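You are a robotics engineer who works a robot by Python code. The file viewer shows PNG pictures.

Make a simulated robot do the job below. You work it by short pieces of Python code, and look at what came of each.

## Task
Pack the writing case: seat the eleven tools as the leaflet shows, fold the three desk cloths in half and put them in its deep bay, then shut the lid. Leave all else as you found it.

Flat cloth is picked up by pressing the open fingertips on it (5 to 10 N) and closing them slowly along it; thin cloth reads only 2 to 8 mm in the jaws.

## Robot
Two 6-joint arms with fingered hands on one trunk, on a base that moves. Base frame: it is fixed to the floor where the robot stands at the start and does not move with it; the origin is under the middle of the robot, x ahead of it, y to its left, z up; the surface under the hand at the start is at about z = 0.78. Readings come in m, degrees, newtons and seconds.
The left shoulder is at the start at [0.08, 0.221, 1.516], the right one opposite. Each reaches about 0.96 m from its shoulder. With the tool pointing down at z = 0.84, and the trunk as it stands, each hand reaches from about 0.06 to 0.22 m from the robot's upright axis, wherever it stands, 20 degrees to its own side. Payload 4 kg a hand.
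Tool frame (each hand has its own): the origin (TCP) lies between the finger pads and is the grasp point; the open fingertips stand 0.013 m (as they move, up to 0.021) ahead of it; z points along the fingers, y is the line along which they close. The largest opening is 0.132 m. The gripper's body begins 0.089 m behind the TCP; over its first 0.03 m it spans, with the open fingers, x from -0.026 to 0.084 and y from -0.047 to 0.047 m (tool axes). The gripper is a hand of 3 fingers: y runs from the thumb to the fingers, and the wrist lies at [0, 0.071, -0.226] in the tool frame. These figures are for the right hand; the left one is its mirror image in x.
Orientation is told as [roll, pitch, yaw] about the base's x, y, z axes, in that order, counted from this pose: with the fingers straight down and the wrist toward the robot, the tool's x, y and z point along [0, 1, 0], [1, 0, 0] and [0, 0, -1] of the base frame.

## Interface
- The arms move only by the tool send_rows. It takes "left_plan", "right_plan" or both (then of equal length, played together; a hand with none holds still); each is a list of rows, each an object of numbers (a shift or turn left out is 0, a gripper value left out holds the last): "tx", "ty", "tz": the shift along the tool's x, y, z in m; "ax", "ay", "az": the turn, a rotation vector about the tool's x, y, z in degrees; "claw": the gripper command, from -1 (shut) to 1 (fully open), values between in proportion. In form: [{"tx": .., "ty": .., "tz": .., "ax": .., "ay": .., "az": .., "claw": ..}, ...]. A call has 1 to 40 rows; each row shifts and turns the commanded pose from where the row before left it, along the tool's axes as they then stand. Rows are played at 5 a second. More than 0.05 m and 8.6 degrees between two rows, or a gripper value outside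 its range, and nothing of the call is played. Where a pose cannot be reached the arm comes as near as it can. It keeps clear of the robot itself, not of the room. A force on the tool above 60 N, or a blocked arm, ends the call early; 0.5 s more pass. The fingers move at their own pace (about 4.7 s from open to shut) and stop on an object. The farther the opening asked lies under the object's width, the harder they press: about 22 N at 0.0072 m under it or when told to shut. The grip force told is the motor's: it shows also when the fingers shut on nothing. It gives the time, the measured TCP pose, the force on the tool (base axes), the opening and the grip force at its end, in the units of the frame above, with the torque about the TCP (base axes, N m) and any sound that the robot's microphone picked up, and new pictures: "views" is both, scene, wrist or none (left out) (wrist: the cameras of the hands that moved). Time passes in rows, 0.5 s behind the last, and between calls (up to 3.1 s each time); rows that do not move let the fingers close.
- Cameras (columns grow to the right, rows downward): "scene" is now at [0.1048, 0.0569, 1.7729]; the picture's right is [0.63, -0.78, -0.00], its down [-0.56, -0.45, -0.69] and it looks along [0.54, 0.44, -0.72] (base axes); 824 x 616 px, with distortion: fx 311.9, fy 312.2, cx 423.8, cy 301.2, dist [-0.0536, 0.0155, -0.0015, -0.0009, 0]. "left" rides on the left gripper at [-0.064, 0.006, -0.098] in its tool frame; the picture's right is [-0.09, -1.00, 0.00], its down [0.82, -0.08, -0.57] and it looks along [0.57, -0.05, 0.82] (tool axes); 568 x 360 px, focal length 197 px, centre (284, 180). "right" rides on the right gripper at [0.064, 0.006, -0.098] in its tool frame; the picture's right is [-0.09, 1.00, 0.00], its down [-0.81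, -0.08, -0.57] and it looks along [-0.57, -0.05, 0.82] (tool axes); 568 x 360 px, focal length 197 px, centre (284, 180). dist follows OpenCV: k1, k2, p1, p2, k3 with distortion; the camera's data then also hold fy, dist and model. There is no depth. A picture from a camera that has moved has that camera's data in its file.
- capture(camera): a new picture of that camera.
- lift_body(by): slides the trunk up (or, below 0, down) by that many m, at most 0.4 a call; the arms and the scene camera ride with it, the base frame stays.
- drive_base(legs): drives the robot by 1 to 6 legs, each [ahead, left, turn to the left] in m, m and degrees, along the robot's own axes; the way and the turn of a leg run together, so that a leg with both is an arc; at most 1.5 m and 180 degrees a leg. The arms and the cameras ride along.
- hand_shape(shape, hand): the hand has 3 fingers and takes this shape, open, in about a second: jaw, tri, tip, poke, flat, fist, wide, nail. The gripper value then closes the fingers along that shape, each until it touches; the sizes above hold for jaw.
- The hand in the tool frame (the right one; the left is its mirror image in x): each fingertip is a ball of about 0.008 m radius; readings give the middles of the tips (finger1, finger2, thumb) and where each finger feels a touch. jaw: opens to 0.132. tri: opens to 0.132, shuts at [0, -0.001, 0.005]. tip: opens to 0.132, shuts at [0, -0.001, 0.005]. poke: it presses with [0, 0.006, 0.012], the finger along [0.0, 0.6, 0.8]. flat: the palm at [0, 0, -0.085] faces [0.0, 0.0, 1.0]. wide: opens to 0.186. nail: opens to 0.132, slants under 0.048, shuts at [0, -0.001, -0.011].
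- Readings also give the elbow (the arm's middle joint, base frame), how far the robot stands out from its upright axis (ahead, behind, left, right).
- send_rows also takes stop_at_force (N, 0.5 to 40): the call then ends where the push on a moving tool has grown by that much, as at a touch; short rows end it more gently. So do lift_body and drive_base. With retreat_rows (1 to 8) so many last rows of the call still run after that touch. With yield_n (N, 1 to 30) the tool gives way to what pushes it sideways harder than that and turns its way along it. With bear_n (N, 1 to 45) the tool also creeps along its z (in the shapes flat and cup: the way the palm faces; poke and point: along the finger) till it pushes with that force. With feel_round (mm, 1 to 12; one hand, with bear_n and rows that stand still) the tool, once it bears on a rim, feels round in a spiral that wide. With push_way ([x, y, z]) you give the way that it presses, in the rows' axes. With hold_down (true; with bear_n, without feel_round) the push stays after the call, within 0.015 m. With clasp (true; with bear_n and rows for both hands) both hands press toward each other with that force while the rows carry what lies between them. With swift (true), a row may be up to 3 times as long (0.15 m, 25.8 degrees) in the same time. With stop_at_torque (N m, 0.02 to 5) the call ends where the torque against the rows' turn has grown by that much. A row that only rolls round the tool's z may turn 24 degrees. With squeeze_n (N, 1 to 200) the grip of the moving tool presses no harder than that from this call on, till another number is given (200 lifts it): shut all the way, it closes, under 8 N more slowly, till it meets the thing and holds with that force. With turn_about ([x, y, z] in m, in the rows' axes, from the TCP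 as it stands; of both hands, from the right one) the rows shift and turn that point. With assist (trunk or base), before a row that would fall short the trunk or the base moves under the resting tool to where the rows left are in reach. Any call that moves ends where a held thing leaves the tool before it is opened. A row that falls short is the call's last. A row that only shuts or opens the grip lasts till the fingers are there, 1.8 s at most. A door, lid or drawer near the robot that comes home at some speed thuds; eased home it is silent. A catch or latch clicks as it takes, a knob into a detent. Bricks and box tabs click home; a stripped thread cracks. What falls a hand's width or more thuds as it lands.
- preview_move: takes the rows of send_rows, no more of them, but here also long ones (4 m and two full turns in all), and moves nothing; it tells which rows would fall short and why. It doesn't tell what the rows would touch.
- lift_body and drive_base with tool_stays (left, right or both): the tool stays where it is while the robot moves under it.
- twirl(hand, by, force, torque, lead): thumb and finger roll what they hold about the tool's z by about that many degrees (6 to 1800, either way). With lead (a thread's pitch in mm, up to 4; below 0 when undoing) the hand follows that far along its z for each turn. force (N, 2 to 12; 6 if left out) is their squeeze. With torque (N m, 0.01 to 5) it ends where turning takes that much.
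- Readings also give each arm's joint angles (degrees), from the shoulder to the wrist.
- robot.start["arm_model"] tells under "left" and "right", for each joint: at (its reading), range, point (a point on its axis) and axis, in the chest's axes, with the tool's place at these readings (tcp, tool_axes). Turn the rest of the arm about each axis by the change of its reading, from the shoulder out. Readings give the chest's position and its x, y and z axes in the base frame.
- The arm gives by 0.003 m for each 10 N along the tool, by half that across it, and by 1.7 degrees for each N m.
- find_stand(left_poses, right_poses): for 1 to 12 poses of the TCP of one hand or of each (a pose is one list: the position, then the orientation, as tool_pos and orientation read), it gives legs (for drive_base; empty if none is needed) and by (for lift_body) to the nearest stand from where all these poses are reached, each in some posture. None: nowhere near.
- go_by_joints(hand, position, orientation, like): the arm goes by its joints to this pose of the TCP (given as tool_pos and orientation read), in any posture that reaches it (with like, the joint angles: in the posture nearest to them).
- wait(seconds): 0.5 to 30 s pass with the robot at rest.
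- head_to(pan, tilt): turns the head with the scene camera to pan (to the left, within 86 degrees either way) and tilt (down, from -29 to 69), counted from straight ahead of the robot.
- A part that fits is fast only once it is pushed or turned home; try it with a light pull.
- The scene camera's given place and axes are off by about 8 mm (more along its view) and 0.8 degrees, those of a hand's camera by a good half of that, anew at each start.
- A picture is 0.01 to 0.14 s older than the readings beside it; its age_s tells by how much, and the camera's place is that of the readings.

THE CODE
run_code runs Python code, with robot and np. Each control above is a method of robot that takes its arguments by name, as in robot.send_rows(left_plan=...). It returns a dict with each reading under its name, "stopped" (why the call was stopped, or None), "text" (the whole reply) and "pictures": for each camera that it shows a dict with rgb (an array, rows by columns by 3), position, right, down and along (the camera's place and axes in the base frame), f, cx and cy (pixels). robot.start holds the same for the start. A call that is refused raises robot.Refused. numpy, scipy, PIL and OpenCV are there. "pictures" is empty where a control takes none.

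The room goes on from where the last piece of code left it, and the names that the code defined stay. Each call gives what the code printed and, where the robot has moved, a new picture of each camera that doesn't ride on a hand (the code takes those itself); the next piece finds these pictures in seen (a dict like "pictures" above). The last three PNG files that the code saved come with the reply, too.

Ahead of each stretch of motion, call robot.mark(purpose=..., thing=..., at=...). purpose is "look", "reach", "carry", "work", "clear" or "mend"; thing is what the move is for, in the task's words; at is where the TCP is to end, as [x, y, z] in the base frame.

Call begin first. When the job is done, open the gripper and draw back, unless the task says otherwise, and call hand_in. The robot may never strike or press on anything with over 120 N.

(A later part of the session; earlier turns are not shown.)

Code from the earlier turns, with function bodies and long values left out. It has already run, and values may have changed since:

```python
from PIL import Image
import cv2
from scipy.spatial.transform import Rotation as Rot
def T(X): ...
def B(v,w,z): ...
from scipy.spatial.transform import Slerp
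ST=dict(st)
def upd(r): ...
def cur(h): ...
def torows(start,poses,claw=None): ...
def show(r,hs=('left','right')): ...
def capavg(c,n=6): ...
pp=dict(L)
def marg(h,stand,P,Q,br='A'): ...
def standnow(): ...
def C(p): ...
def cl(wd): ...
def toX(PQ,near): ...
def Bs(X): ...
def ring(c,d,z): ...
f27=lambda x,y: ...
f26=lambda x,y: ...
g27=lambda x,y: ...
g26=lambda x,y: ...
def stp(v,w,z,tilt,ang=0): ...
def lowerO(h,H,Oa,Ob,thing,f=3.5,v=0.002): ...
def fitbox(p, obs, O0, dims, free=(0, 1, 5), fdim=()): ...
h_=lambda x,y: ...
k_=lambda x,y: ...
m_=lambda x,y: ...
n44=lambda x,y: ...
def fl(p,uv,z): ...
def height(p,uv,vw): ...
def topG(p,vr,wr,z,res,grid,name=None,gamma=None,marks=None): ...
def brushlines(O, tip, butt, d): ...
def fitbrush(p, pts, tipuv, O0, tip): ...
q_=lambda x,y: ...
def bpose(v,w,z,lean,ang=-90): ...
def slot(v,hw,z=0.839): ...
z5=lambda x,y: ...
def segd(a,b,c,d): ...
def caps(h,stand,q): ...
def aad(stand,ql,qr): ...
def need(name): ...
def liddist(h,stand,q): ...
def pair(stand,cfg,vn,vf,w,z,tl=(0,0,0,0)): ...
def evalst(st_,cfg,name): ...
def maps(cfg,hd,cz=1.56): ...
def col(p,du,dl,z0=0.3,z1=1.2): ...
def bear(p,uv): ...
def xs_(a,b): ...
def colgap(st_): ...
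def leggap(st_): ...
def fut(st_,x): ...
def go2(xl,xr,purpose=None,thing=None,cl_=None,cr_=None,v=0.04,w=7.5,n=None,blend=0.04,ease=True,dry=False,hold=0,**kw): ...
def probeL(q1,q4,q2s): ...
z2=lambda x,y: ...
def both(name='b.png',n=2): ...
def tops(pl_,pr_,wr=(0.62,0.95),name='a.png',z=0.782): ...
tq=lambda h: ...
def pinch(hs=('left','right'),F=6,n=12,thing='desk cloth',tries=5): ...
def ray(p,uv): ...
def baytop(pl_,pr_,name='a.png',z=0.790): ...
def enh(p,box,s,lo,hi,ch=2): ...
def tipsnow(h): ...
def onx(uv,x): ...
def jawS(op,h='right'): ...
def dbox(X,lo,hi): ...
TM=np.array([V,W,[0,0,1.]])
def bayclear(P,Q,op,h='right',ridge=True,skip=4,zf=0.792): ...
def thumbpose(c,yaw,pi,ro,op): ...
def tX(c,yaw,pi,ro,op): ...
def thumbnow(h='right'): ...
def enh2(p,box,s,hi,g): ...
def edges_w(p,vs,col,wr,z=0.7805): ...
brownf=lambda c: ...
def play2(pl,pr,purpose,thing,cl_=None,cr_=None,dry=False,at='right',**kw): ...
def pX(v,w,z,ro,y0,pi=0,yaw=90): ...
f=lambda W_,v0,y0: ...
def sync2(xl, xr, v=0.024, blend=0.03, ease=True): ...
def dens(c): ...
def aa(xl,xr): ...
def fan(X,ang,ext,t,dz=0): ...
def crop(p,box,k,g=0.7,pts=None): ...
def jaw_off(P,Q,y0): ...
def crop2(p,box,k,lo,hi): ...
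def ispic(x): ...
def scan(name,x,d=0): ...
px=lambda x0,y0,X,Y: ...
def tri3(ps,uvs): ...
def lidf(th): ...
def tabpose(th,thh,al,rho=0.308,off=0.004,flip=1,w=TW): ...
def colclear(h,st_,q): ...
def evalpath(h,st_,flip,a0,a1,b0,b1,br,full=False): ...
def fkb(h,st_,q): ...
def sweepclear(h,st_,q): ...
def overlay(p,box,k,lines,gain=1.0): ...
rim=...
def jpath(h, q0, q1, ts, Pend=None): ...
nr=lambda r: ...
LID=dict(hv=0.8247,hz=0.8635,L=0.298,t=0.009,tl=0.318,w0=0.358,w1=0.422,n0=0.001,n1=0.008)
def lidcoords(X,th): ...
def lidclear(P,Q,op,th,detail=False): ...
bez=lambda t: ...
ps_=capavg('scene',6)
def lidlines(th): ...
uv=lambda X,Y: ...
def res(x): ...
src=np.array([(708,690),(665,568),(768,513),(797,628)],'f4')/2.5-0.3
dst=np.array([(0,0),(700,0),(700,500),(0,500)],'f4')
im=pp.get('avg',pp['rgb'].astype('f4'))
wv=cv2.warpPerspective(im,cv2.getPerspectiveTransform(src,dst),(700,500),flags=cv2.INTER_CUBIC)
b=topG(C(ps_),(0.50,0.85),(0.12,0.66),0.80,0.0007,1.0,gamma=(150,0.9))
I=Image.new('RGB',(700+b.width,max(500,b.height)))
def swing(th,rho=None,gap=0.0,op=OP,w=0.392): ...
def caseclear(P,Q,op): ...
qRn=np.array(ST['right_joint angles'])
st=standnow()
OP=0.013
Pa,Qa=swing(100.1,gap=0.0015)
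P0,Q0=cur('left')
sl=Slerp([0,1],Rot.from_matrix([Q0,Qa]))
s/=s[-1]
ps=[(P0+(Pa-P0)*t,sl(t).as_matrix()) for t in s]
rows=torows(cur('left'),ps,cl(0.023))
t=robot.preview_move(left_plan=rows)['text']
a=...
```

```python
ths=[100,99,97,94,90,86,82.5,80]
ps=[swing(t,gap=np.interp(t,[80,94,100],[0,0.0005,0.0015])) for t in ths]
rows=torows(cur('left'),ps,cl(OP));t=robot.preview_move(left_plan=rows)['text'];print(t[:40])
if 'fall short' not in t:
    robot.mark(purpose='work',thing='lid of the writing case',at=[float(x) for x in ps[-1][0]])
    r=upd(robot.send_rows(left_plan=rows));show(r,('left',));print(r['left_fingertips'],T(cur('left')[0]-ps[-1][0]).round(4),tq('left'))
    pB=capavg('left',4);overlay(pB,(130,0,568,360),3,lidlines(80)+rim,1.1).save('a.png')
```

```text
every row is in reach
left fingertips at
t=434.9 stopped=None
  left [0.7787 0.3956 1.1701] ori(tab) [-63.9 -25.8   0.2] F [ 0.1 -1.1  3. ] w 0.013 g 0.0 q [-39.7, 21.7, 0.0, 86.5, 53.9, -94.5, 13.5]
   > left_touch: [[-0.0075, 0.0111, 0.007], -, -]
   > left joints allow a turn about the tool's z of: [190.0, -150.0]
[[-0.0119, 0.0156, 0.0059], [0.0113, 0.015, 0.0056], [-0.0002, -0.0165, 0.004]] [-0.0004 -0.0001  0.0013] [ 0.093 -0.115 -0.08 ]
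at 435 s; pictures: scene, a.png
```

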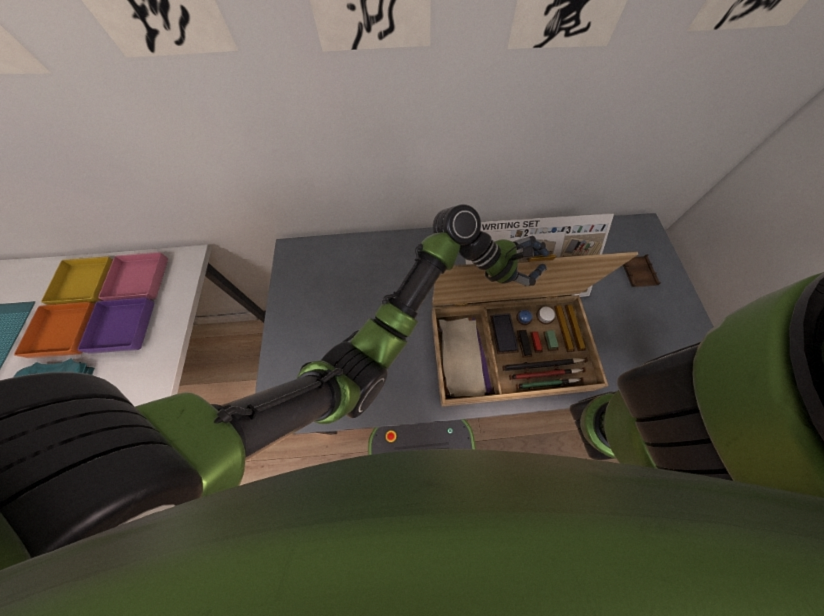

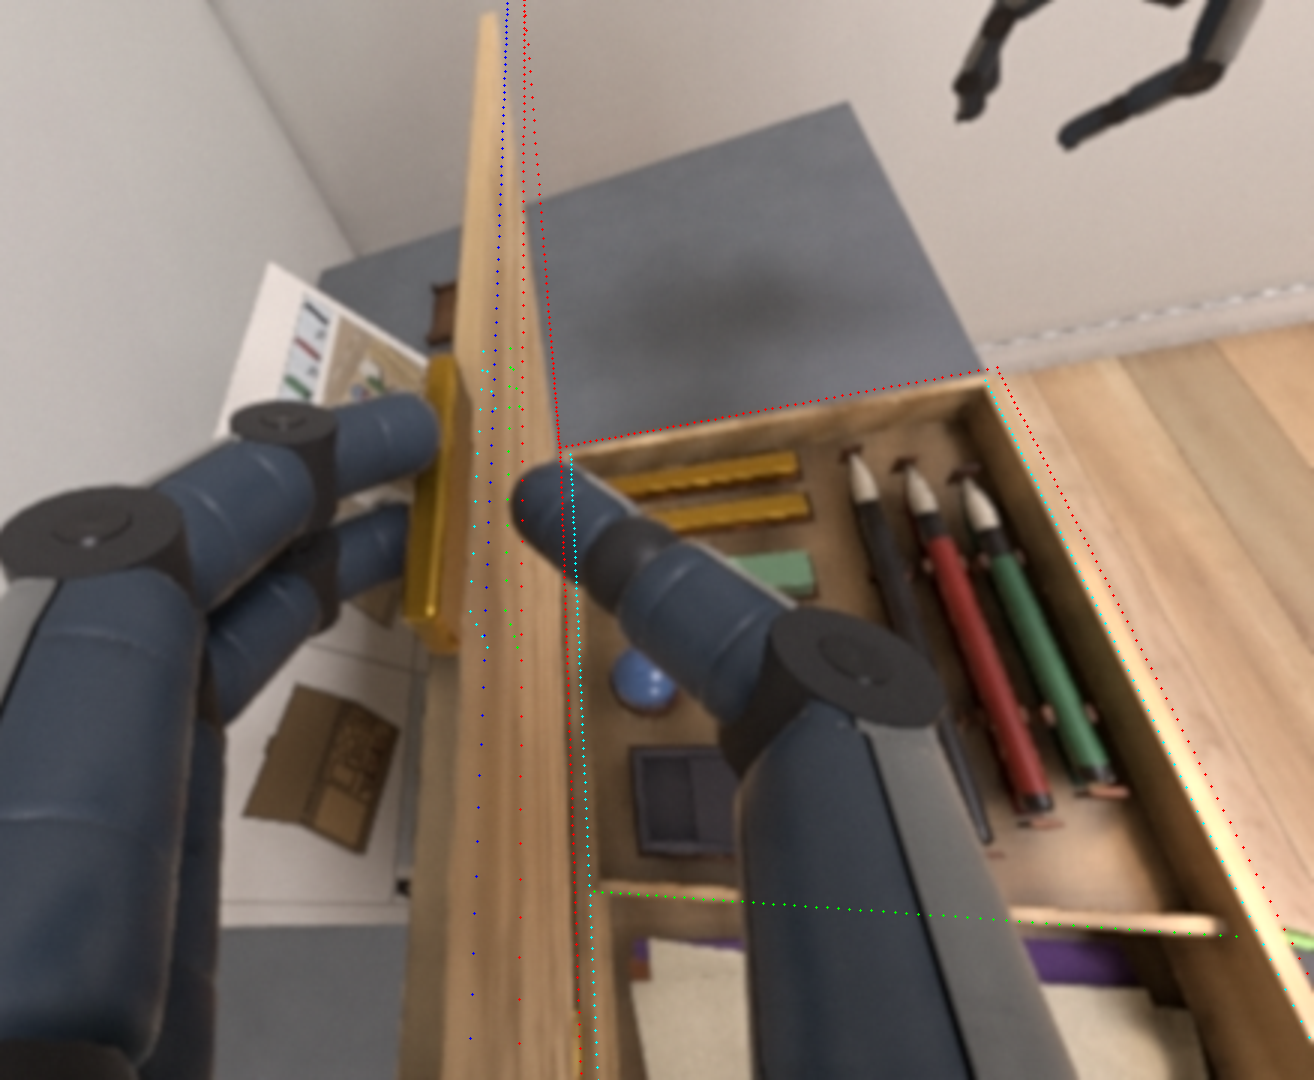

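```python
pB=capavg('left',8)
overlay(pB,(240,0,340,240),5,[],1.15).save('a.png')
P,Q=cur('left')
ft=np.array(ST['left_fingertips']);print(lidcoords((P+ft@Q.T)@TM.T,80).round(4))
print(ST['text'] if 'text' in ST else '')
```

```text
[[ 0.322   0.0208  0.3851]
 [ 0.3019  0.0258  0.3957]
 [ 0.3039 -0.0075  0.3919]]
clock: 434.9
left_tool_pos: [0.5657, 0.6655, 1.1701]
left_orientation: [-63.9, -25.8, 22.9]
left_wrist_force: [0.5, -1.0, 3.0]
left_wrist_torque: [0.13, -0.07, -0.08]
left_gripper_width: 0.013
left_grasp_force: 0.0
left_shape: jaw
left_fingertips: [[-0.0119, 0.0156, 0.0059], [0.0113, 0.015, 0.0056], [-0.0002, -0.0165, 0.004]]
left_touch: [[-0.0075, 0.0111, 0.007], -, -]
left_joint angles: [-39.7, 21.7, 0.0, 86.5, 53.9, -94.5, 13.5]
left_elbow: [0.181, 0.959, 1.221]
right_tool_pos: [0.4504, 0.1946, 0.9483]
right_orientation: [-3.7, -23.5, -9.0]
right_wrist_force: [-0.3, -0.7, -0.9]
right_wrist_torque: [0.12, -0.08, 0.04]
right_gripper_width: 0.0447
right_grasp_force: 0.2
right_shape: jaw
right_fingertips: [[0.012, 0.0311, 0.0063], [-0.012, 0.0308, 0.0048], [0.0, -0.0319, 0.0043]]
right_joint angles: [81.1, 11.6, 0.0, 82.9, -14.7, -102.7, -49.5]
right_elbow: [0.245, 0.507, 1.195]
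left joints allow a turn about the tool's z of: [190.0, -150.0]
trunk travel left (down, up): [-0.808, 0.032]
robot x, y, heading: [0.027, 0.7758, 23.0]
stands out: [0.54, 0.29, 0.32, 0.74]
chest position: [0.0297, 0.7735, 1.555]
chest axes: [[0.9219, 0.3875, -0.0011], [-0.3875, 0.9219, 0.0017], [0.0017, -0.0011, 1.0]]
head pan, tilt: [-4.9, 64.0]
at 435 s; pictures: a.png
```

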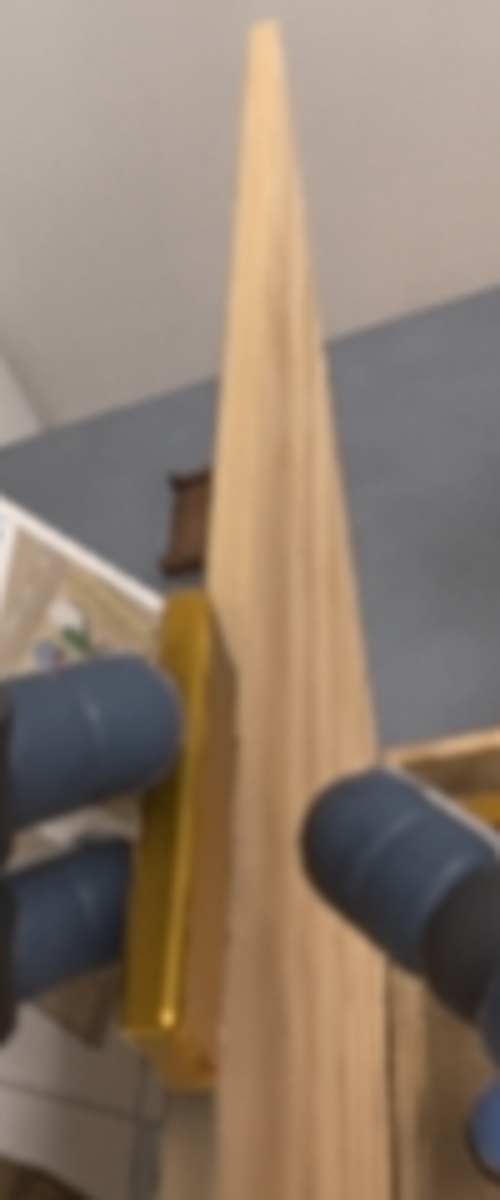

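```python
def swing2(th,gap=0.0,op=OP,w=0.392,rho=None,dv=0,dz=0):
    beta=np.interp(th,[0,8,58,80],[18,15,-14.5,-15.6]);al=np.interp(th,[0,58,80],[-68,-64,-64])
    if rho is None: rho=np.interp(th,[0,8,25,50,70,80],[0.3085,0.308,0.305,0.304,0.3042,0.3035])
    _,Q=tabpose(th,th+beta,al);er,en=lidf(th)
    X=np.array([LID['hv']+dv,w,LID['hz']+dz])+rho*er+(LID['n0']-0.008-gap)*en
    return B(*X)-Q@np.array([0,-(op/2+0.0095),0.0042]),Q
for th in (80,70,55,45,30,15,8,0):
    P,Q=swing2(th);m,q=marg('left',st,P,Q)
    print(th,T(P).round(3),'m%.0f'%m,q.round(0),{k:round(float(x)*1000,1) for k,x in lidclear(P,Q,OP,th,True).items()},np.round(caseclear(P,Q,OP),3),'aa %.3f col %.3f'%(aad(st,q,qRn),colclear('left',st,q)))
prev=ps[-1]
ths=[78,74.5,70,65.5,61,57.5,55]
ps2=[swing2(t) for t in ths]
rows=torows(prev,ps2,None);t=robot.preview_move(left_plan=rows)['text'];print(t[:40])
if 'fall short' not in t:
    robot.mark(purpose='work',thing='lid of the writing case',at=[float(x) for x in ps2[-1][0]])
    r=upd(robot.send_rows(left_plan=rows));show(r,('left',));print(r['left_fingertips'],T(cur('left')[0]-ps2[-1][0]).round(4),tq('left'))
    pB=capavg('left',4);overlay(pB,(130,0,568,360),3,lidlines(55)+rim,1.1).save('a.png')
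```

```text
80 [0.778 0.396 1.17 ] m21 [-40.  21.   0.  87.  54. -94.  14.] {'thumb': -0.5, 'thumbl': 2.8, 'f1': 10.5, 'f1l': 12.8, 'f2': 6.4, 'f2l': 10.2, 'palm': 27.9} [0.29  0.29  0.373] aa 0.235 col 0.189
70 [0.726 0.396 1.158] m27 [-46.  13.   0.  97.  46. -88.  12.] {'thumb': -0.5, 'thumbl': 2.8, 'f1': 10.5, 'f1l': 12.8, 'f2': 6.8, 'f2l': 10.7, 'palm': 28.6} [0.276 0.271 0.355] aa 0.170 col 0.143
55 [0.654 0.396 1.121] m40 [-56.   2.   0. 104.  34. -75.   9.] {'thumb': -0.5, 'thumbl': 2.8, 'f1': 10.1, 'f1l': 12.8, 'f2': 6.9, 'f2l': 10.7, 'palm': 27.7} [0.237 0.225 0.308] aa 0.090 col 0.102
45 [0.613 0.396 1.087] m45 [-62.  -2.   0. 102.  30. -65.   9.] {'thumb': -0.5, 'thumbl': 2.6, 'f1': 9.3, 'f1l': 12.3, 'f2': 7.6, 'f2l': 11.1, 'palm': 25.6} [0.202 0.187 0.271] aa 0.060 col 0.096
30 [0.564 0.396 1.024] m36 [-71.  -6.   0.  94.  24. -49.   9.] {'thumb': -0.5, 'thumbl': 2.3, 'f1': 7.8, 'f1l': 11.0, 'f2': 9.1, 'f2l': 12.4, 'palm': 22.2} [0.138 0.119 0.203] aa 0.067 col 0.088
15 [0.532 0.396 0.951] m30 [-77.  -4.   0.  79.  19. -32.   9.] {'thumb': -0.5, 'thumbl': 1.9, 'f1': 5.5, 'f1l': 9.1, 'f2': 10.2, 'f2l': 13.8, 'palm': 19.9} [0.065 0.05  0.125] aa 0.129 col 0.080
8 [0.524 0.396 0.914] m28 [-79.  -2.   0.  69.  17. -23.   9.] {'thumb': -0.5, 'thumbl': 1.7, 'f1': 4.2, 'f1l': 7.9, 'f2': 10.4, 'f2l': 14.1, 'palm': 19.1} [0.029 0.025 0.087] aa 0.166 col 0.077
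0 [0.52  0.396 0.872] m25 [-81.   3.   0.  54.  12. -11.  10.] {'thumb': -0.4, 'thumbl': 1.6, 'f1': 3.2, 'f1l': 6.9, 'f2': 10.6, 'f2l': 14.3, 'palm': 17.7} [0.004 0.006 0.042] aa 0.203 col 0.074
every row is in reach
left fingertips at
t=436.8 stopped=None
  left [0.6535 0.3956 1.1219] ori(tab) [-64.2 -47.7   0.2] F [-0.6 -1.6 -0.3] w 0.0139 g 0.1 q [-55.6, 2.6, 0.0, 103.5, 34.2, -75.3, 9.0]
   > left_touch: [-, -, [0.0021, -0.0076, 0.0046]]
   > left joints allow a turn about the tool's z of: [200.0, -140.0]
[[-0.0123, 0.0146, 0.0047], [0.0123, 0.0136, 0.0056], [-0.0002, -0.0165, 0.004]] [-0.0003 -0.0002  0.0005] [ 0.168 -0.038  0.01 ]
at 437 s; pictures: scene, a.png
```

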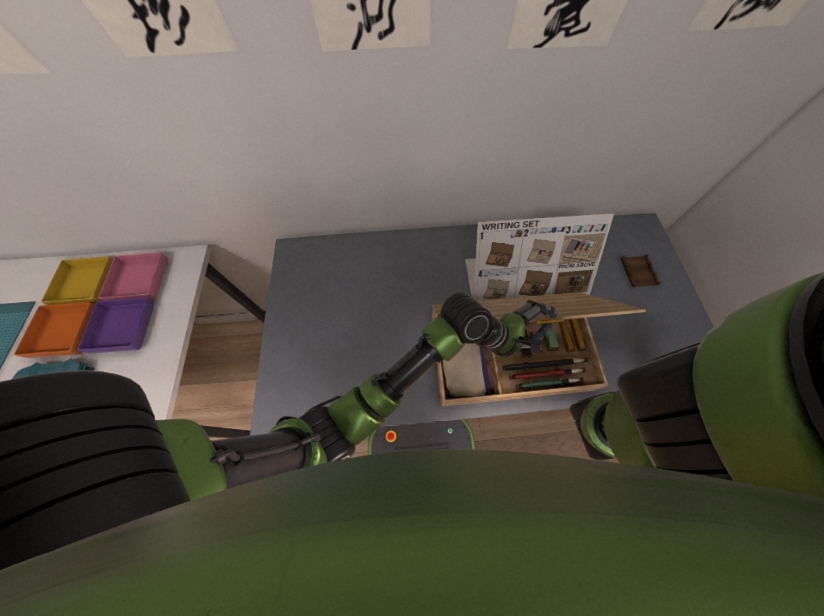

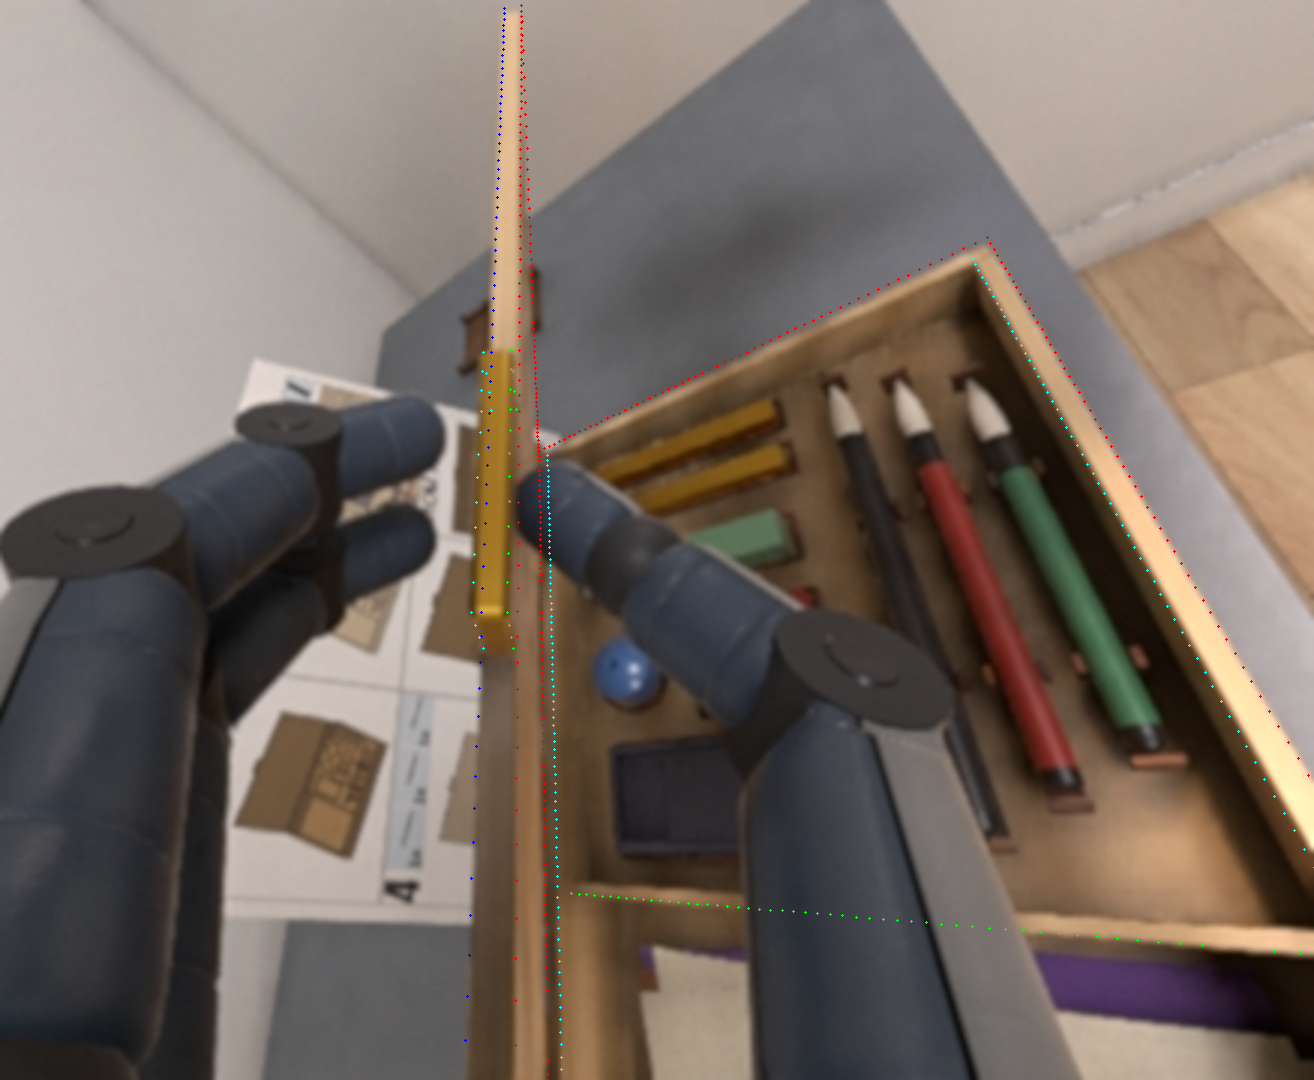

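```python
ps_=capavg('scene',12)
a=ps_['avg'][205:305,465:625];a=np.clip((a-30)/(175-30),0,1)*255
Image.fromarray(a.astype('u1')).resize((1440,900),Image.LANCZOS).save('s.png')
pB=capavg('left',8)
a=pB['avg'][105:315,195:300];a=np.clip((a-30)/(215-30),0,1)*255
Image.fromarray(a.astype('u1')).resize((735,1470),Image.LANCZOS).rotate(-90,expand=True).save('a.png')
```

```text
at 437 s; pictures: s.png, a.png
```

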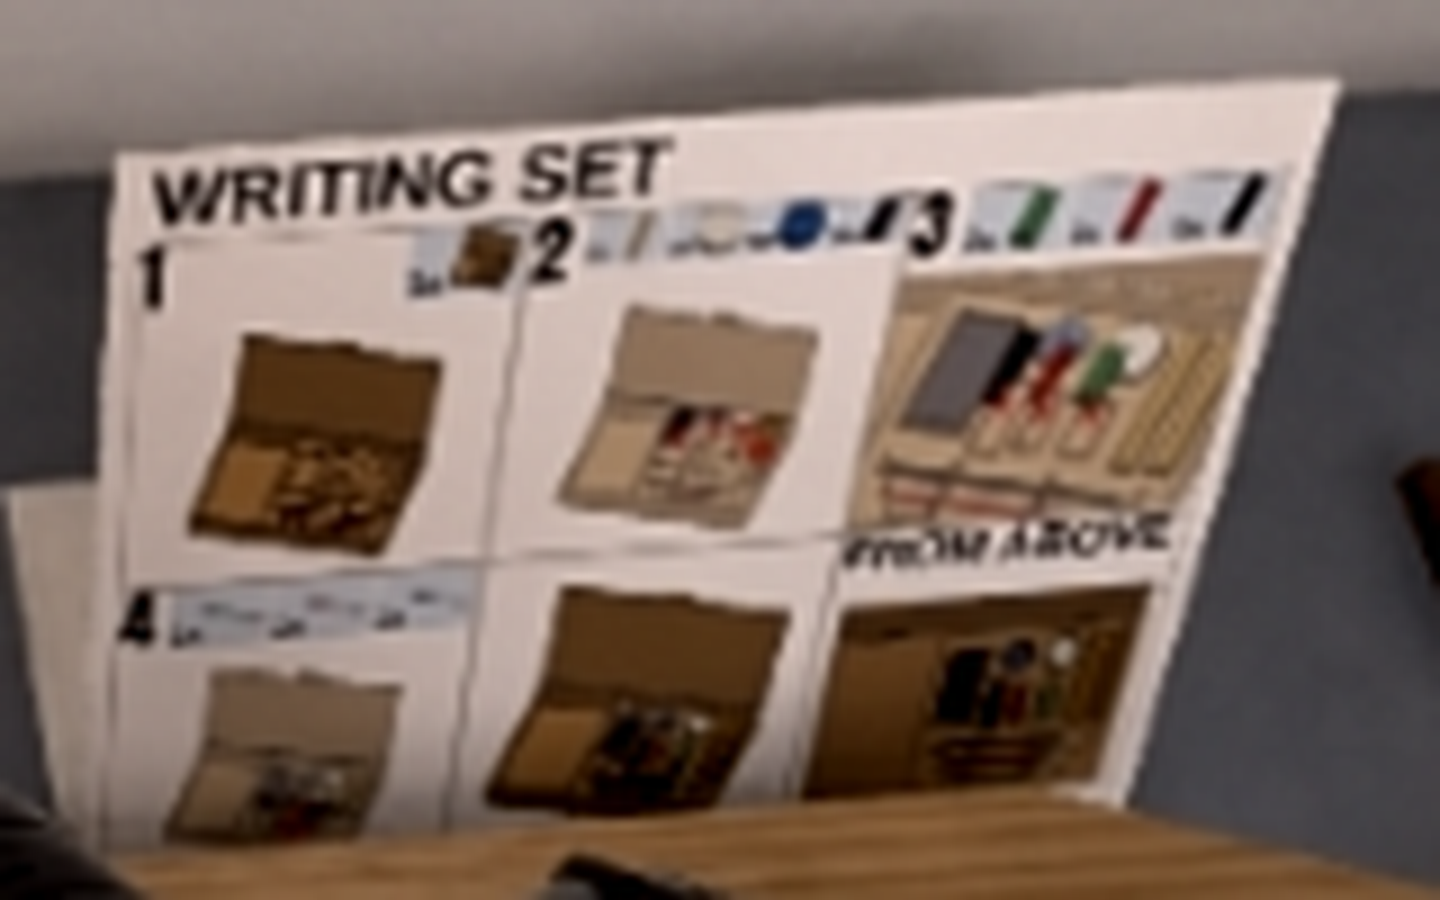

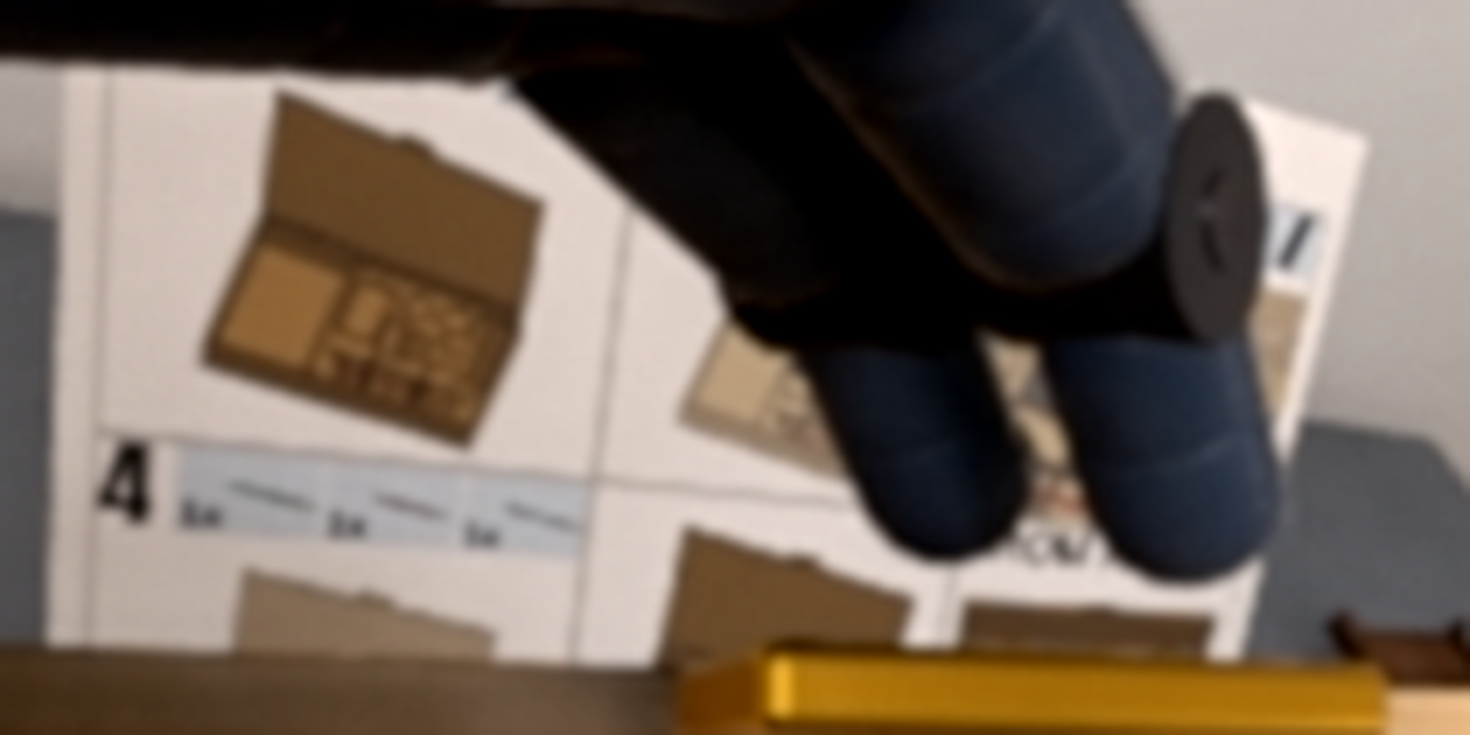

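```python
prev=ps2[-1]
ths=[53,49.5,45,40,35,30,25,20,15.5,11.5,8.3,6.2]
ps3=[swing2(t) for t in ths]
rows=torows(prev,ps3,None);t=robot.preview_move(left_plan=rows)['text'];print(t[:40],max(nr(x)[1] for x in rows))
if 'fall short' not in t:
    robot.mark(purpose='work',thing='lid of the writing case',at=[float(x) for x in ps3[-1][0]])
    r=upd(robot.send_rows(left_plan=rows));show(r,('left',));print(r['left_fingertips'],T(cur('left')[0]-ps3[-1][0]).round(4),tq('left'))
    P,Q=cur('left');print(((P+np.array(r['left_fingertips'])@Q.T)@TM.T).round(4))
    pB=capavg('left',4);overlay(pB,(130,0,568,360),3,lidlines(6.2)+rim,1.1).save('a.png')
```

```text
every row is in reach
left fingertips at 2.0787961369707557
t=439.6 stopped=None
  left [0.5215 0.3957 0.9056] ori(tab) [-67.8 -68.    0.4] F [ 0.9 -0.9 -1.2] w 0.0125 g 0.0 q [-78.9, -1.2, 0.0, 66.8, 16.7, -21.4, 7.5]
   > left_touch: [-, -, [-0.0022, -0.0084, 0.0037]]
   > left joints allow a turn about the tool's z of: [120.0, -100.0]
[[-0.0123, 0.0146, 0.0047], [0.0123, 0.0136, 0.0056], [-0.0002, -0.0165, 0.004]] [-0.0006 -0.0002  0.0006] [ 0.167 -0.016 -0.06 ]
[[0.5181 0.3867 0.9227]
 [0.5391 0.3953 0.9132]
 [0.5166 0.3919 0.8898]]
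at 440 s; pictures: scene, a.png
```

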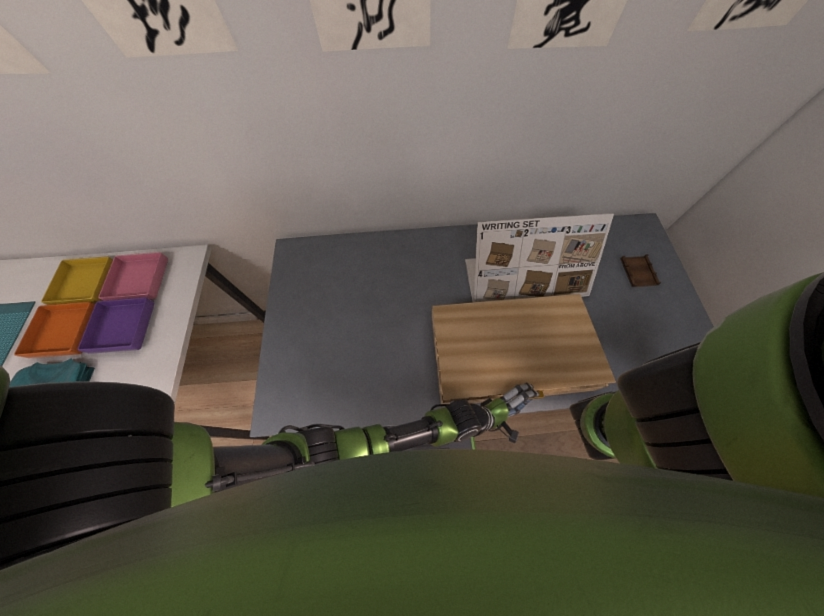

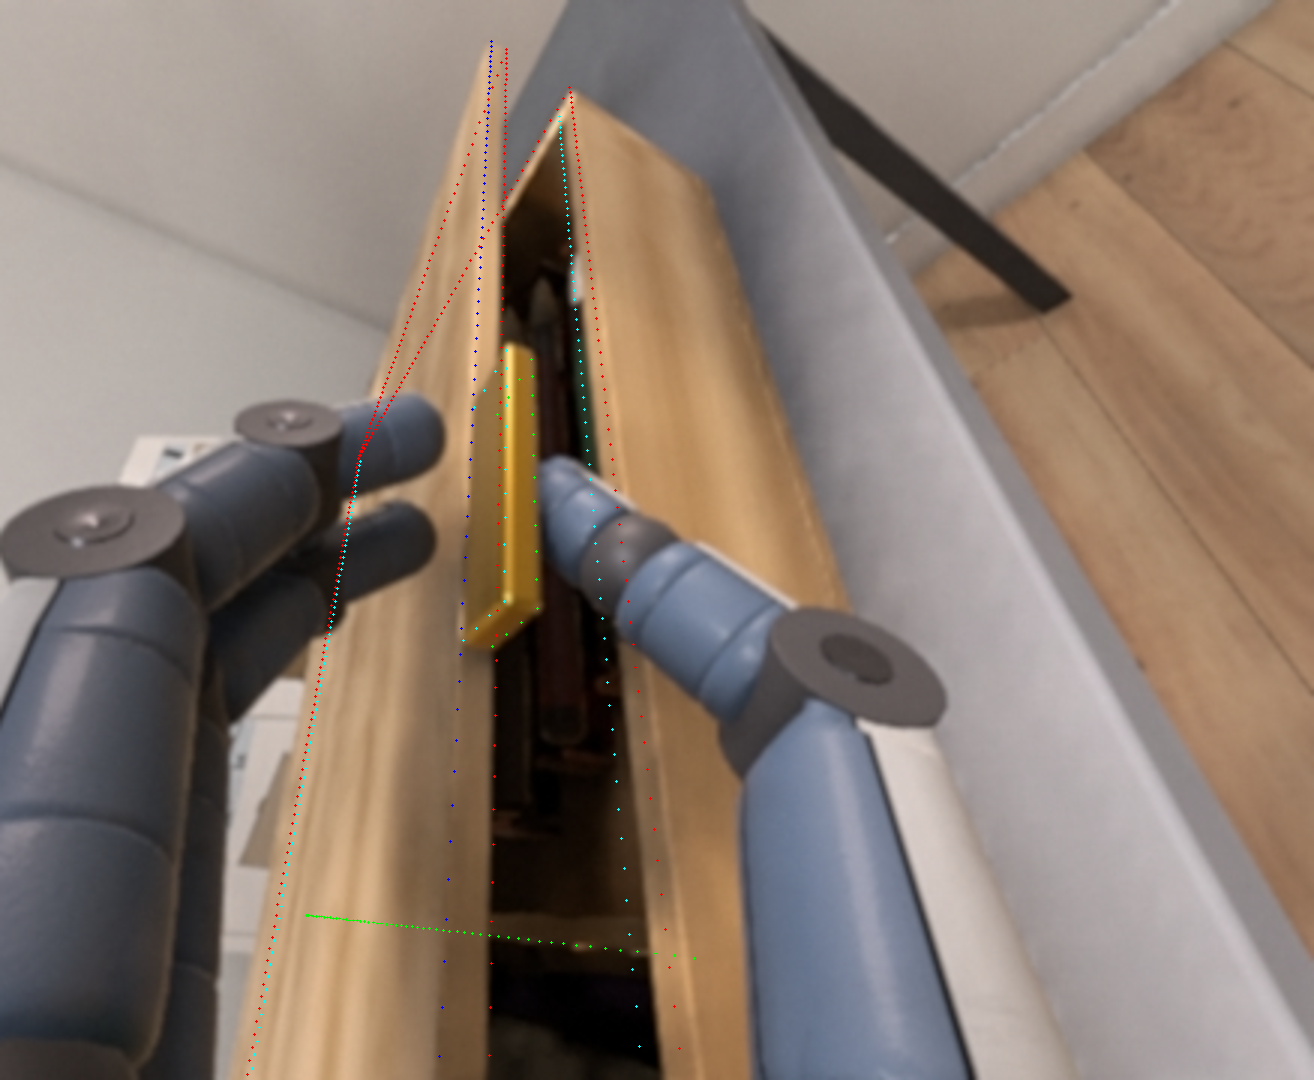

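```python
prev=ps3[-1]
ths=[5.3,4.0,2.8,1.8,1.0,0.4,-0.1,-0.5,-0.85]
ps4=[swing2(t) for t in ths]
rows=torows(prev,ps4,None);t=robot.preview_move(left_plan=rows)['text'];print(t[:40])
if 'fall short' not in t:
    robot.mark(purpose='work',thing='lid of the writing case',at=[float(x) for x in ps4[-1][0]])
    r=upd(robot.send_rows(left_plan=rows));show(r,('left',));print(r['left_fingertips'],T(cur('left')[0]-ps4[-1][0]).round(4),tq('left'))
    print([l for l in r['text'].split('\n') if 'sound' in l or 'hear' in l or 'click' in l or 'thud' in l])
    P,Q=cur('left');print(((P+np.array(r['left_fingertips'])@Q.T)@TM.T).round(4))
    pB=capavg('left',6);overlay(pB,(130,0,568,360),3,[],1.1).save('a.png')
```

```text
every row is in reach
left fingertips at
t=442.4 stopped=None
  left [0.5188 0.3955 0.8675] ori(tab) [-68.5 -72.6   0.6] F [ 0.1 -0.4  1.1] w 0.0133 g 0.0 q [-80.4, 3.7, 0.0, 52.2, 12.2, -10.2, 8.7]
   > left joints allow a turn about the tool's z of: [0.0, 0.0]
[[-0.0123, 0.0146, 0.0047], [0.0123, 0.0136, 0.0056], [-0.0006, -0.0159, 0.0043]] [-0.0007 -0.0004  0.0001] [ 0.202 -0.009 -0.04 ]
[]
[[0.514  0.3866 0.8843]
 [0.5358 0.395  0.8764]
 [0.5151 0.3913 0.852 ]]
at 442 s; pictures: scene, a.png
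```

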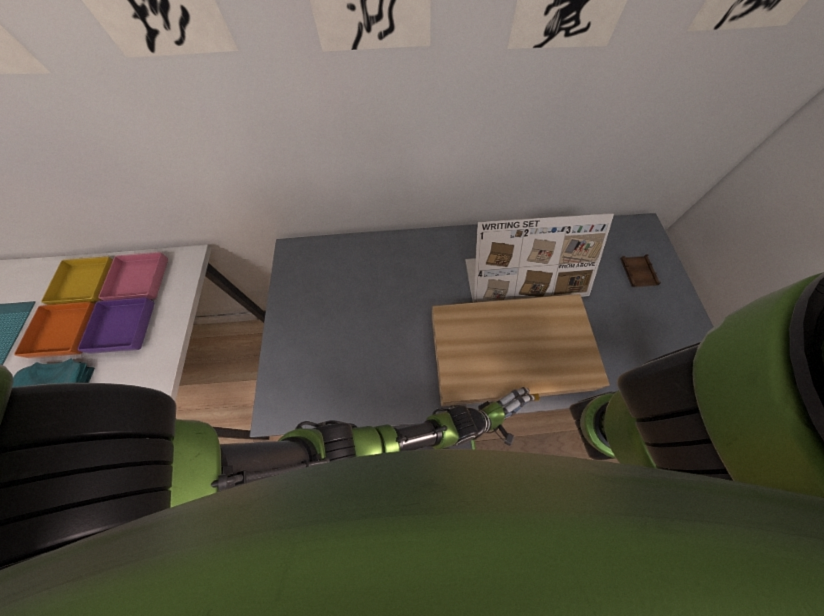

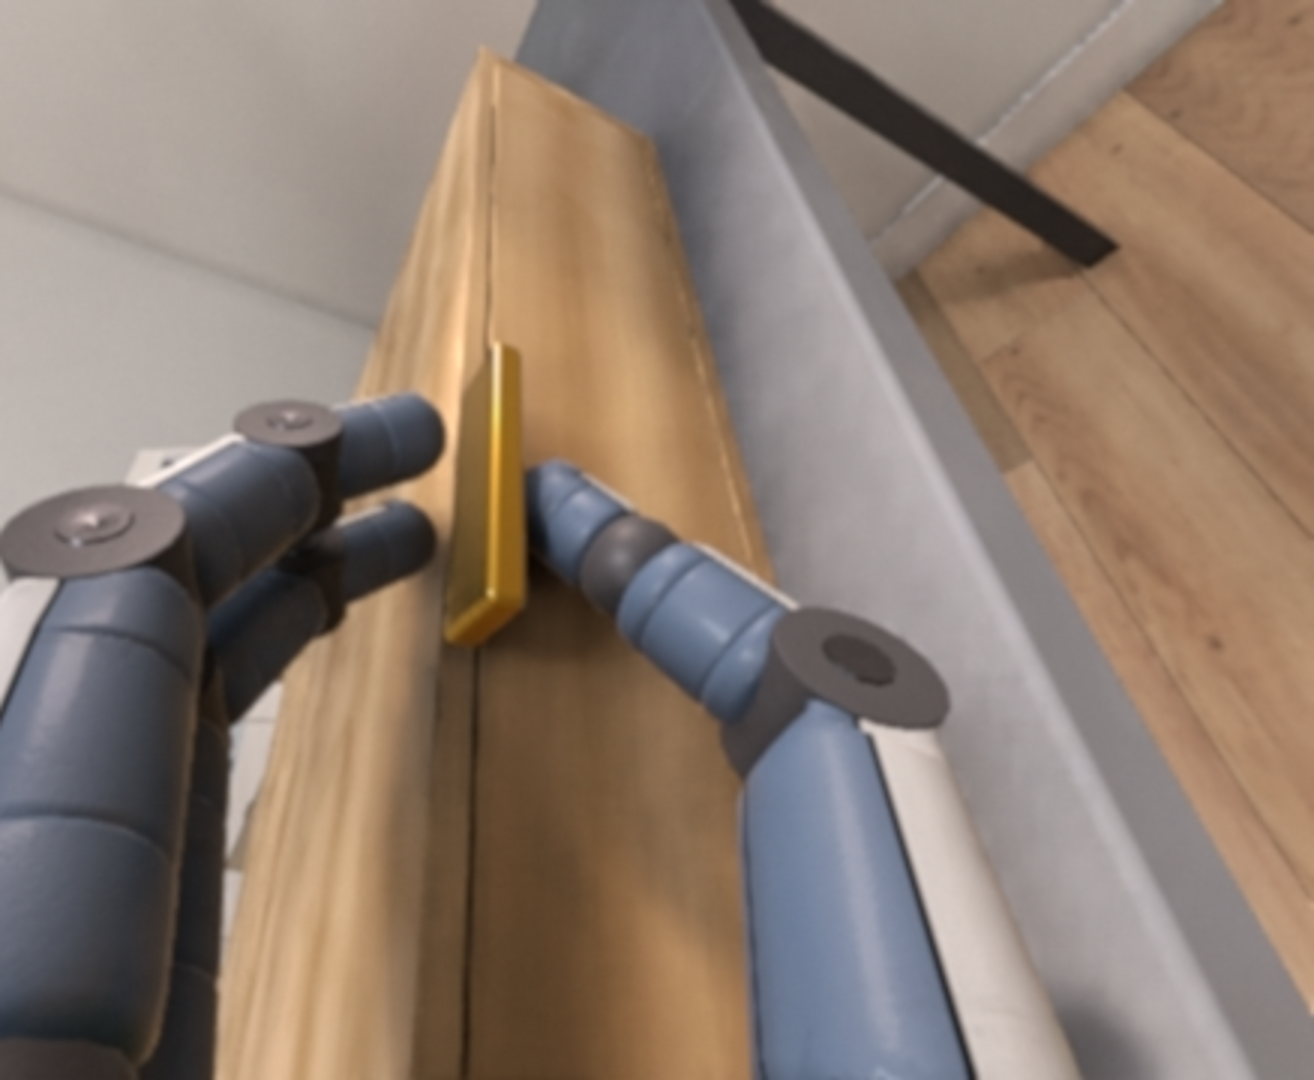

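```python
P0,Q0=cur('left');st=standnow();q0=np.array(ST['left_joint angles'])
qE=np.array([-62,-14,0,108,16,-52,12.]);PE,QE=fkb('left',st,qE);print(T(PE).round(3),toX((PE,QE),0).round(0))
sl=Slerp([0,1],Rot.from_matrix([Q0,QE]))
cp=[T(P0),T(P0)+np.array([-0.05,0.05,0.0]),np.array([0.465,0.47,0.93]),T(PE)]
bez=lambda t:(1-t)**3*cp[0]+3*t*(1-t)**2*cp[1]+3*t*t*(1-t)*cp[2]+t**3*cp[3]
n=13;sp=np.ones(n);sp[[0,-1]]=0.4;sp[[1,-2]]=0.75;s=np.cumsum(sp)/sp.sum()
ps5=[(B(*bez(t)),sl(t**1.5).as_matrix()) for t in s]
ops=[min(0.09,0.0133+0.0056*(i+1)) for i in range(n)]
qRn=np.array(ST['right_joint angles'])
for p,o_ in zip(ps5,ops):
    m,q=marg('left',st,*p)
    print(T(p[0]).round(3),round(o_,3),'m%.0f'%m,q.round(0),'lid %.4f'%lidclear(*p,o_,-0.3),np.round(caseclear(*p,o_),3),'aa %.3f col %.3f'%(aad(st,q,qRn),colclear('left',st,q)))
rows=torows(cur('left'),ps5,cl(0.09));print(robot.preview_move(left_plan=rows)['text'][:200],max(nr(x)[0] for x in rows),max(nr(x)[1] for x in rows))
```

```text
[0.636 0.476 1.066] [  1.   0.   1.   8. -71. -56.]
[0.514 0.401 0.868] 0.019 m24 [-82.   3.   0.  53.   5. -10.  17.] lid 0.0035 [0.01  0.009 0.036] aa 0.210 col 0.072
[0.505 0.41  0.87 ] 0.025 m23 [-84.   1.   0.  56.  -1. -11.  25.] lid 0.0084 [0.02  0.014 0.038] aa 0.215 col 0.069
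[0.496 0.421 0.874] 0.03 m21 [-86.  -2.   0.  60.  -8. -12.  33.] lid 0.0145 [0.03  0.023 0.044] aa 0.218 col 0.066
[0.49  0.432 0.882] 0.036 m20 [-87.  -4.   0.  64. -11. -14.  39.] lid 0.0208 [0.036 0.035 0.054] aa 0.215 col 0.066
[0.489 0.441 0.893] 0.041 m19 [-88.  -7.   0.  69. -12. -17.  41.] lid 0.0269 [0.039 0.042 0.065] aa 0.208 col 0.067
[0.491 0.449 0.908] 0.047 m19 [-88.  -9.   0.  75. -11. -20.  41.] lid 0.0316 [0.04  0.042 0.077] aa 0.198 col 0.067
[0.499 0.456 0.925] 0.052 m20 [-87. -12.   0.  80.  -8. -23.  38.] lid 0.0372 [0.04  0.042 0.091] aa 0.185 col 0.072
[0.512 0.462 0.945] 0.058 m23 [-84. -14.   0.  86.  -4. -27.  35.] lid 0.0411 [0.046 0.046 0.108] aa 0.168 col 0.081
[0.531 0.466 0.969] 0.064 m26 [-81. -15.   0.  92.   1. -31.  29.] lid 0.0505 [0.06  0.056 0.13 ] aa 0.150 col 0.086
[0.556 0.47  0.996] 0.069 m31 [-76. -16.   0.  97.   6. -37.  23.] lid 0.0699 [0.084 0.075 0.157] aa 0.132 col 0.089
[0.589 0.474 1.027] 0.075 m37 [-70. -16.   0. 103.  11. -43.  18.] lid 0.0978 [0.112 0.103 0.187] aa 0.119 col 0.091
[0.618 0.475 1.052] 0.08 m41 [-65. -15.   0. 106.  14. -49.  14.] lid 0.1223 [0.135 0.128 0.211] aa 0.116 col 0.094
[0.636 0.476 1.066] 0.086 m39 [-62. -14.   0. 108.  16. -52.  12.] lid 0.1344 [0.147 0.14  0.224] aa 0.118 col 0.097
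every row is in reach
left fingertips at the last pose, as now bent (base frame): [[0.407, 0.675, 1.083], [0.418, 0.694, 1.074], [0.401, 0.678, 1.052]] 0.04469670359519507 1.837488610991122
at 442 s; pictures: scene
```

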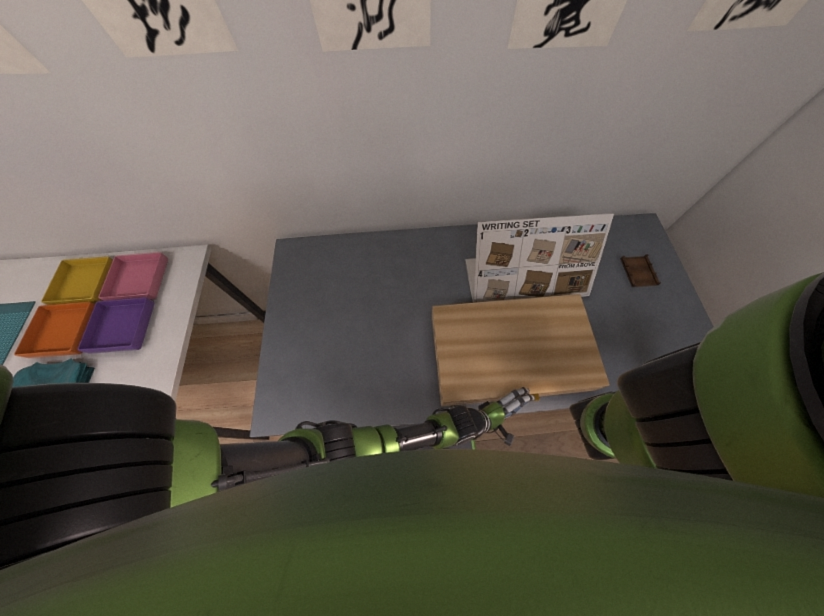

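```python
qE=np.array([-82,-20,0,112,-2,-58,32.]);PE,QE=fkb('left',st,qE);print(T(PE).round(3))
sl=Slerp([0,1],Rot.from_matrix([Q0,QE]))
cp=[T(P0),T(P0)+np.array([-0.045,0.05,0.002]),np.array([0.475,0.49,0.94]),T(PE)]
n=11;sp=np.ones(n);sp[[0,-1]]=0.4;sp[[1,-2]]=0.75;s=np.cumsum(sp)/sp.sum()
ps5=[(B(*bez(t)),sl(t**1.3).as_matrix()) for t in s]
ops=[min(0.08,0.0133+0.0056*(i+1)) for i in range(n)];worst=9
for p,o_ in zip(ps5,ops):
    m,q=marg('left',st,*p);c=[lidclear(*p,o_,-0.3),*caseclear(*p,o_)];worst=min(worst,min(c))
    print(T(p[0]).round(3),round(o_,3),'m%.0f'%m,q.round(0),np.round(c,3),'aa %.3f col %.3f'%(aad(st,q,qRn),colclear('left',st,q)))
rows=torows(cur('left'),ps5,cl(0.08));t=robot.preview_move(left_plan=rows)['text'];print(t[:200],max(nr(x)[0] for x in rows),worst)
if 'fall short' not in t and worst>0.002 and max(nr(x)[0] for x in rows)<0.05:
    robot.mark(purpose='clear',thing='lid of the writing case',at=[float(x) for x in ps5[-1][0]])
    r=upd(robot.send_rows(left_plan=rows));show(r)
    ps_=capavg('scene',4);Image.fromarray(np.clip(ps_['avg'][190:460,380:720]*1.3,0,255).astype('u1')).resize((1360,1080),Image.BICUBIC).save('s.png')
    pl_,pr_=both(n=3)
```

```text
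[0.526 0.5   1.028]
[0.513 0.402 0.868] 0.019 m24 [-83.   2.   0.  54.   4. -10.  18.] [0.004 0.011 0.009 0.036] aa 0.210 col 0.072
[0.504 0.414 0.871] 0.025 m23 [-84.  -0.   0.  58.  -3. -12.  26.] [0.008 0.021 0.016 0.04 ] aa 0.213 col 0.069
[0.495 0.429 0.879] 0.03 m21 [-86.  -4.   0.  64.  -8. -16.  33.] [0.015 0.031 0.028 0.051] aa 0.214 col 0.067
[0.489 0.443 0.891] 0.036 m19 [-88.  -7.   0.  71. -10. -21.  37.] [0.028 0.038 0.041 0.064] aa 0.208 col 0.068
[0.486 0.457 0.907] 0.041 m18 [-89. -11.   0.  78. -10. -26.  39.] [0.042 0.044 0.046 0.08 ] aa 0.198 col 0.064
[0.487 0.469 0.925] 0.047 m18 [-89. -14.   0.  85.  -9. -32.  39.] [0.048 0.051 0.052 0.098] aa 0.186 col 0.062
[0.491 0.479 0.947] 0.052 m19 [-88. -16.   0.  92.  -8. -37.  38.] [0.056 0.06  0.061 0.119] aa 0.173 col 0.063
[0.498 0.488 0.97 ] 0.058 m20 [-87. -18.   0.  99.  -6. -43.  37.] [0.069 0.074 0.074 0.141] aa 0.157 col 0.068
[0.509 0.495 0.996] 0.064 m22 [-85. -20.   0. 105.  -4. -50.  35.] [0.086 0.091 0.091 0.164] aa 0.139 col 0.077
[0.519 0.499 1.017] 0.069 m24 [-83. -20.   0. 110.  -3. -55.  33.] [0.1   0.107 0.105 0.183] aa 0.126 col 0.085
[0.526 0.5   1.028] 0.075 m25 [-82. -20.   0. 112.  -2. -58.  32.] [0.107 0.114 0.112 0.192] aa 0.119 col 0.088
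every row is in reach
left fingertips at the last pose, as now bent (base frame): [[0.295, 0.652, 1.043], [0.308, 0.672, 1.037], [0.289, 0.661, 1.014]] 0.028867067435327735 0.003909397255034672
t=445.1 stopped=None
  left [0.5256 0.5002 1.0284] ori(tab) [-38.5 -65.6 -18.8] F [-0.  -0.6  0. ] w 0.0795 g 0.1 q [-80.5, -19.8, 0.0, 112.2, -1.4, -58.8, 30.2]
  right [0.4904 0.0056 0.9484] ori(tab) [ -3.7 -23.5 -31.7] F [-0.8 -0.6 -1.2] w 0.0447 g 0.1 q [81.1, 11.7, 0.0, 82.7, -14.7, -102.7, -49.5]
   > left joints allow a turn about the tool's z of: [210.0, -120.0]
at 445 s; pictures: scene, s.png, b.png
```

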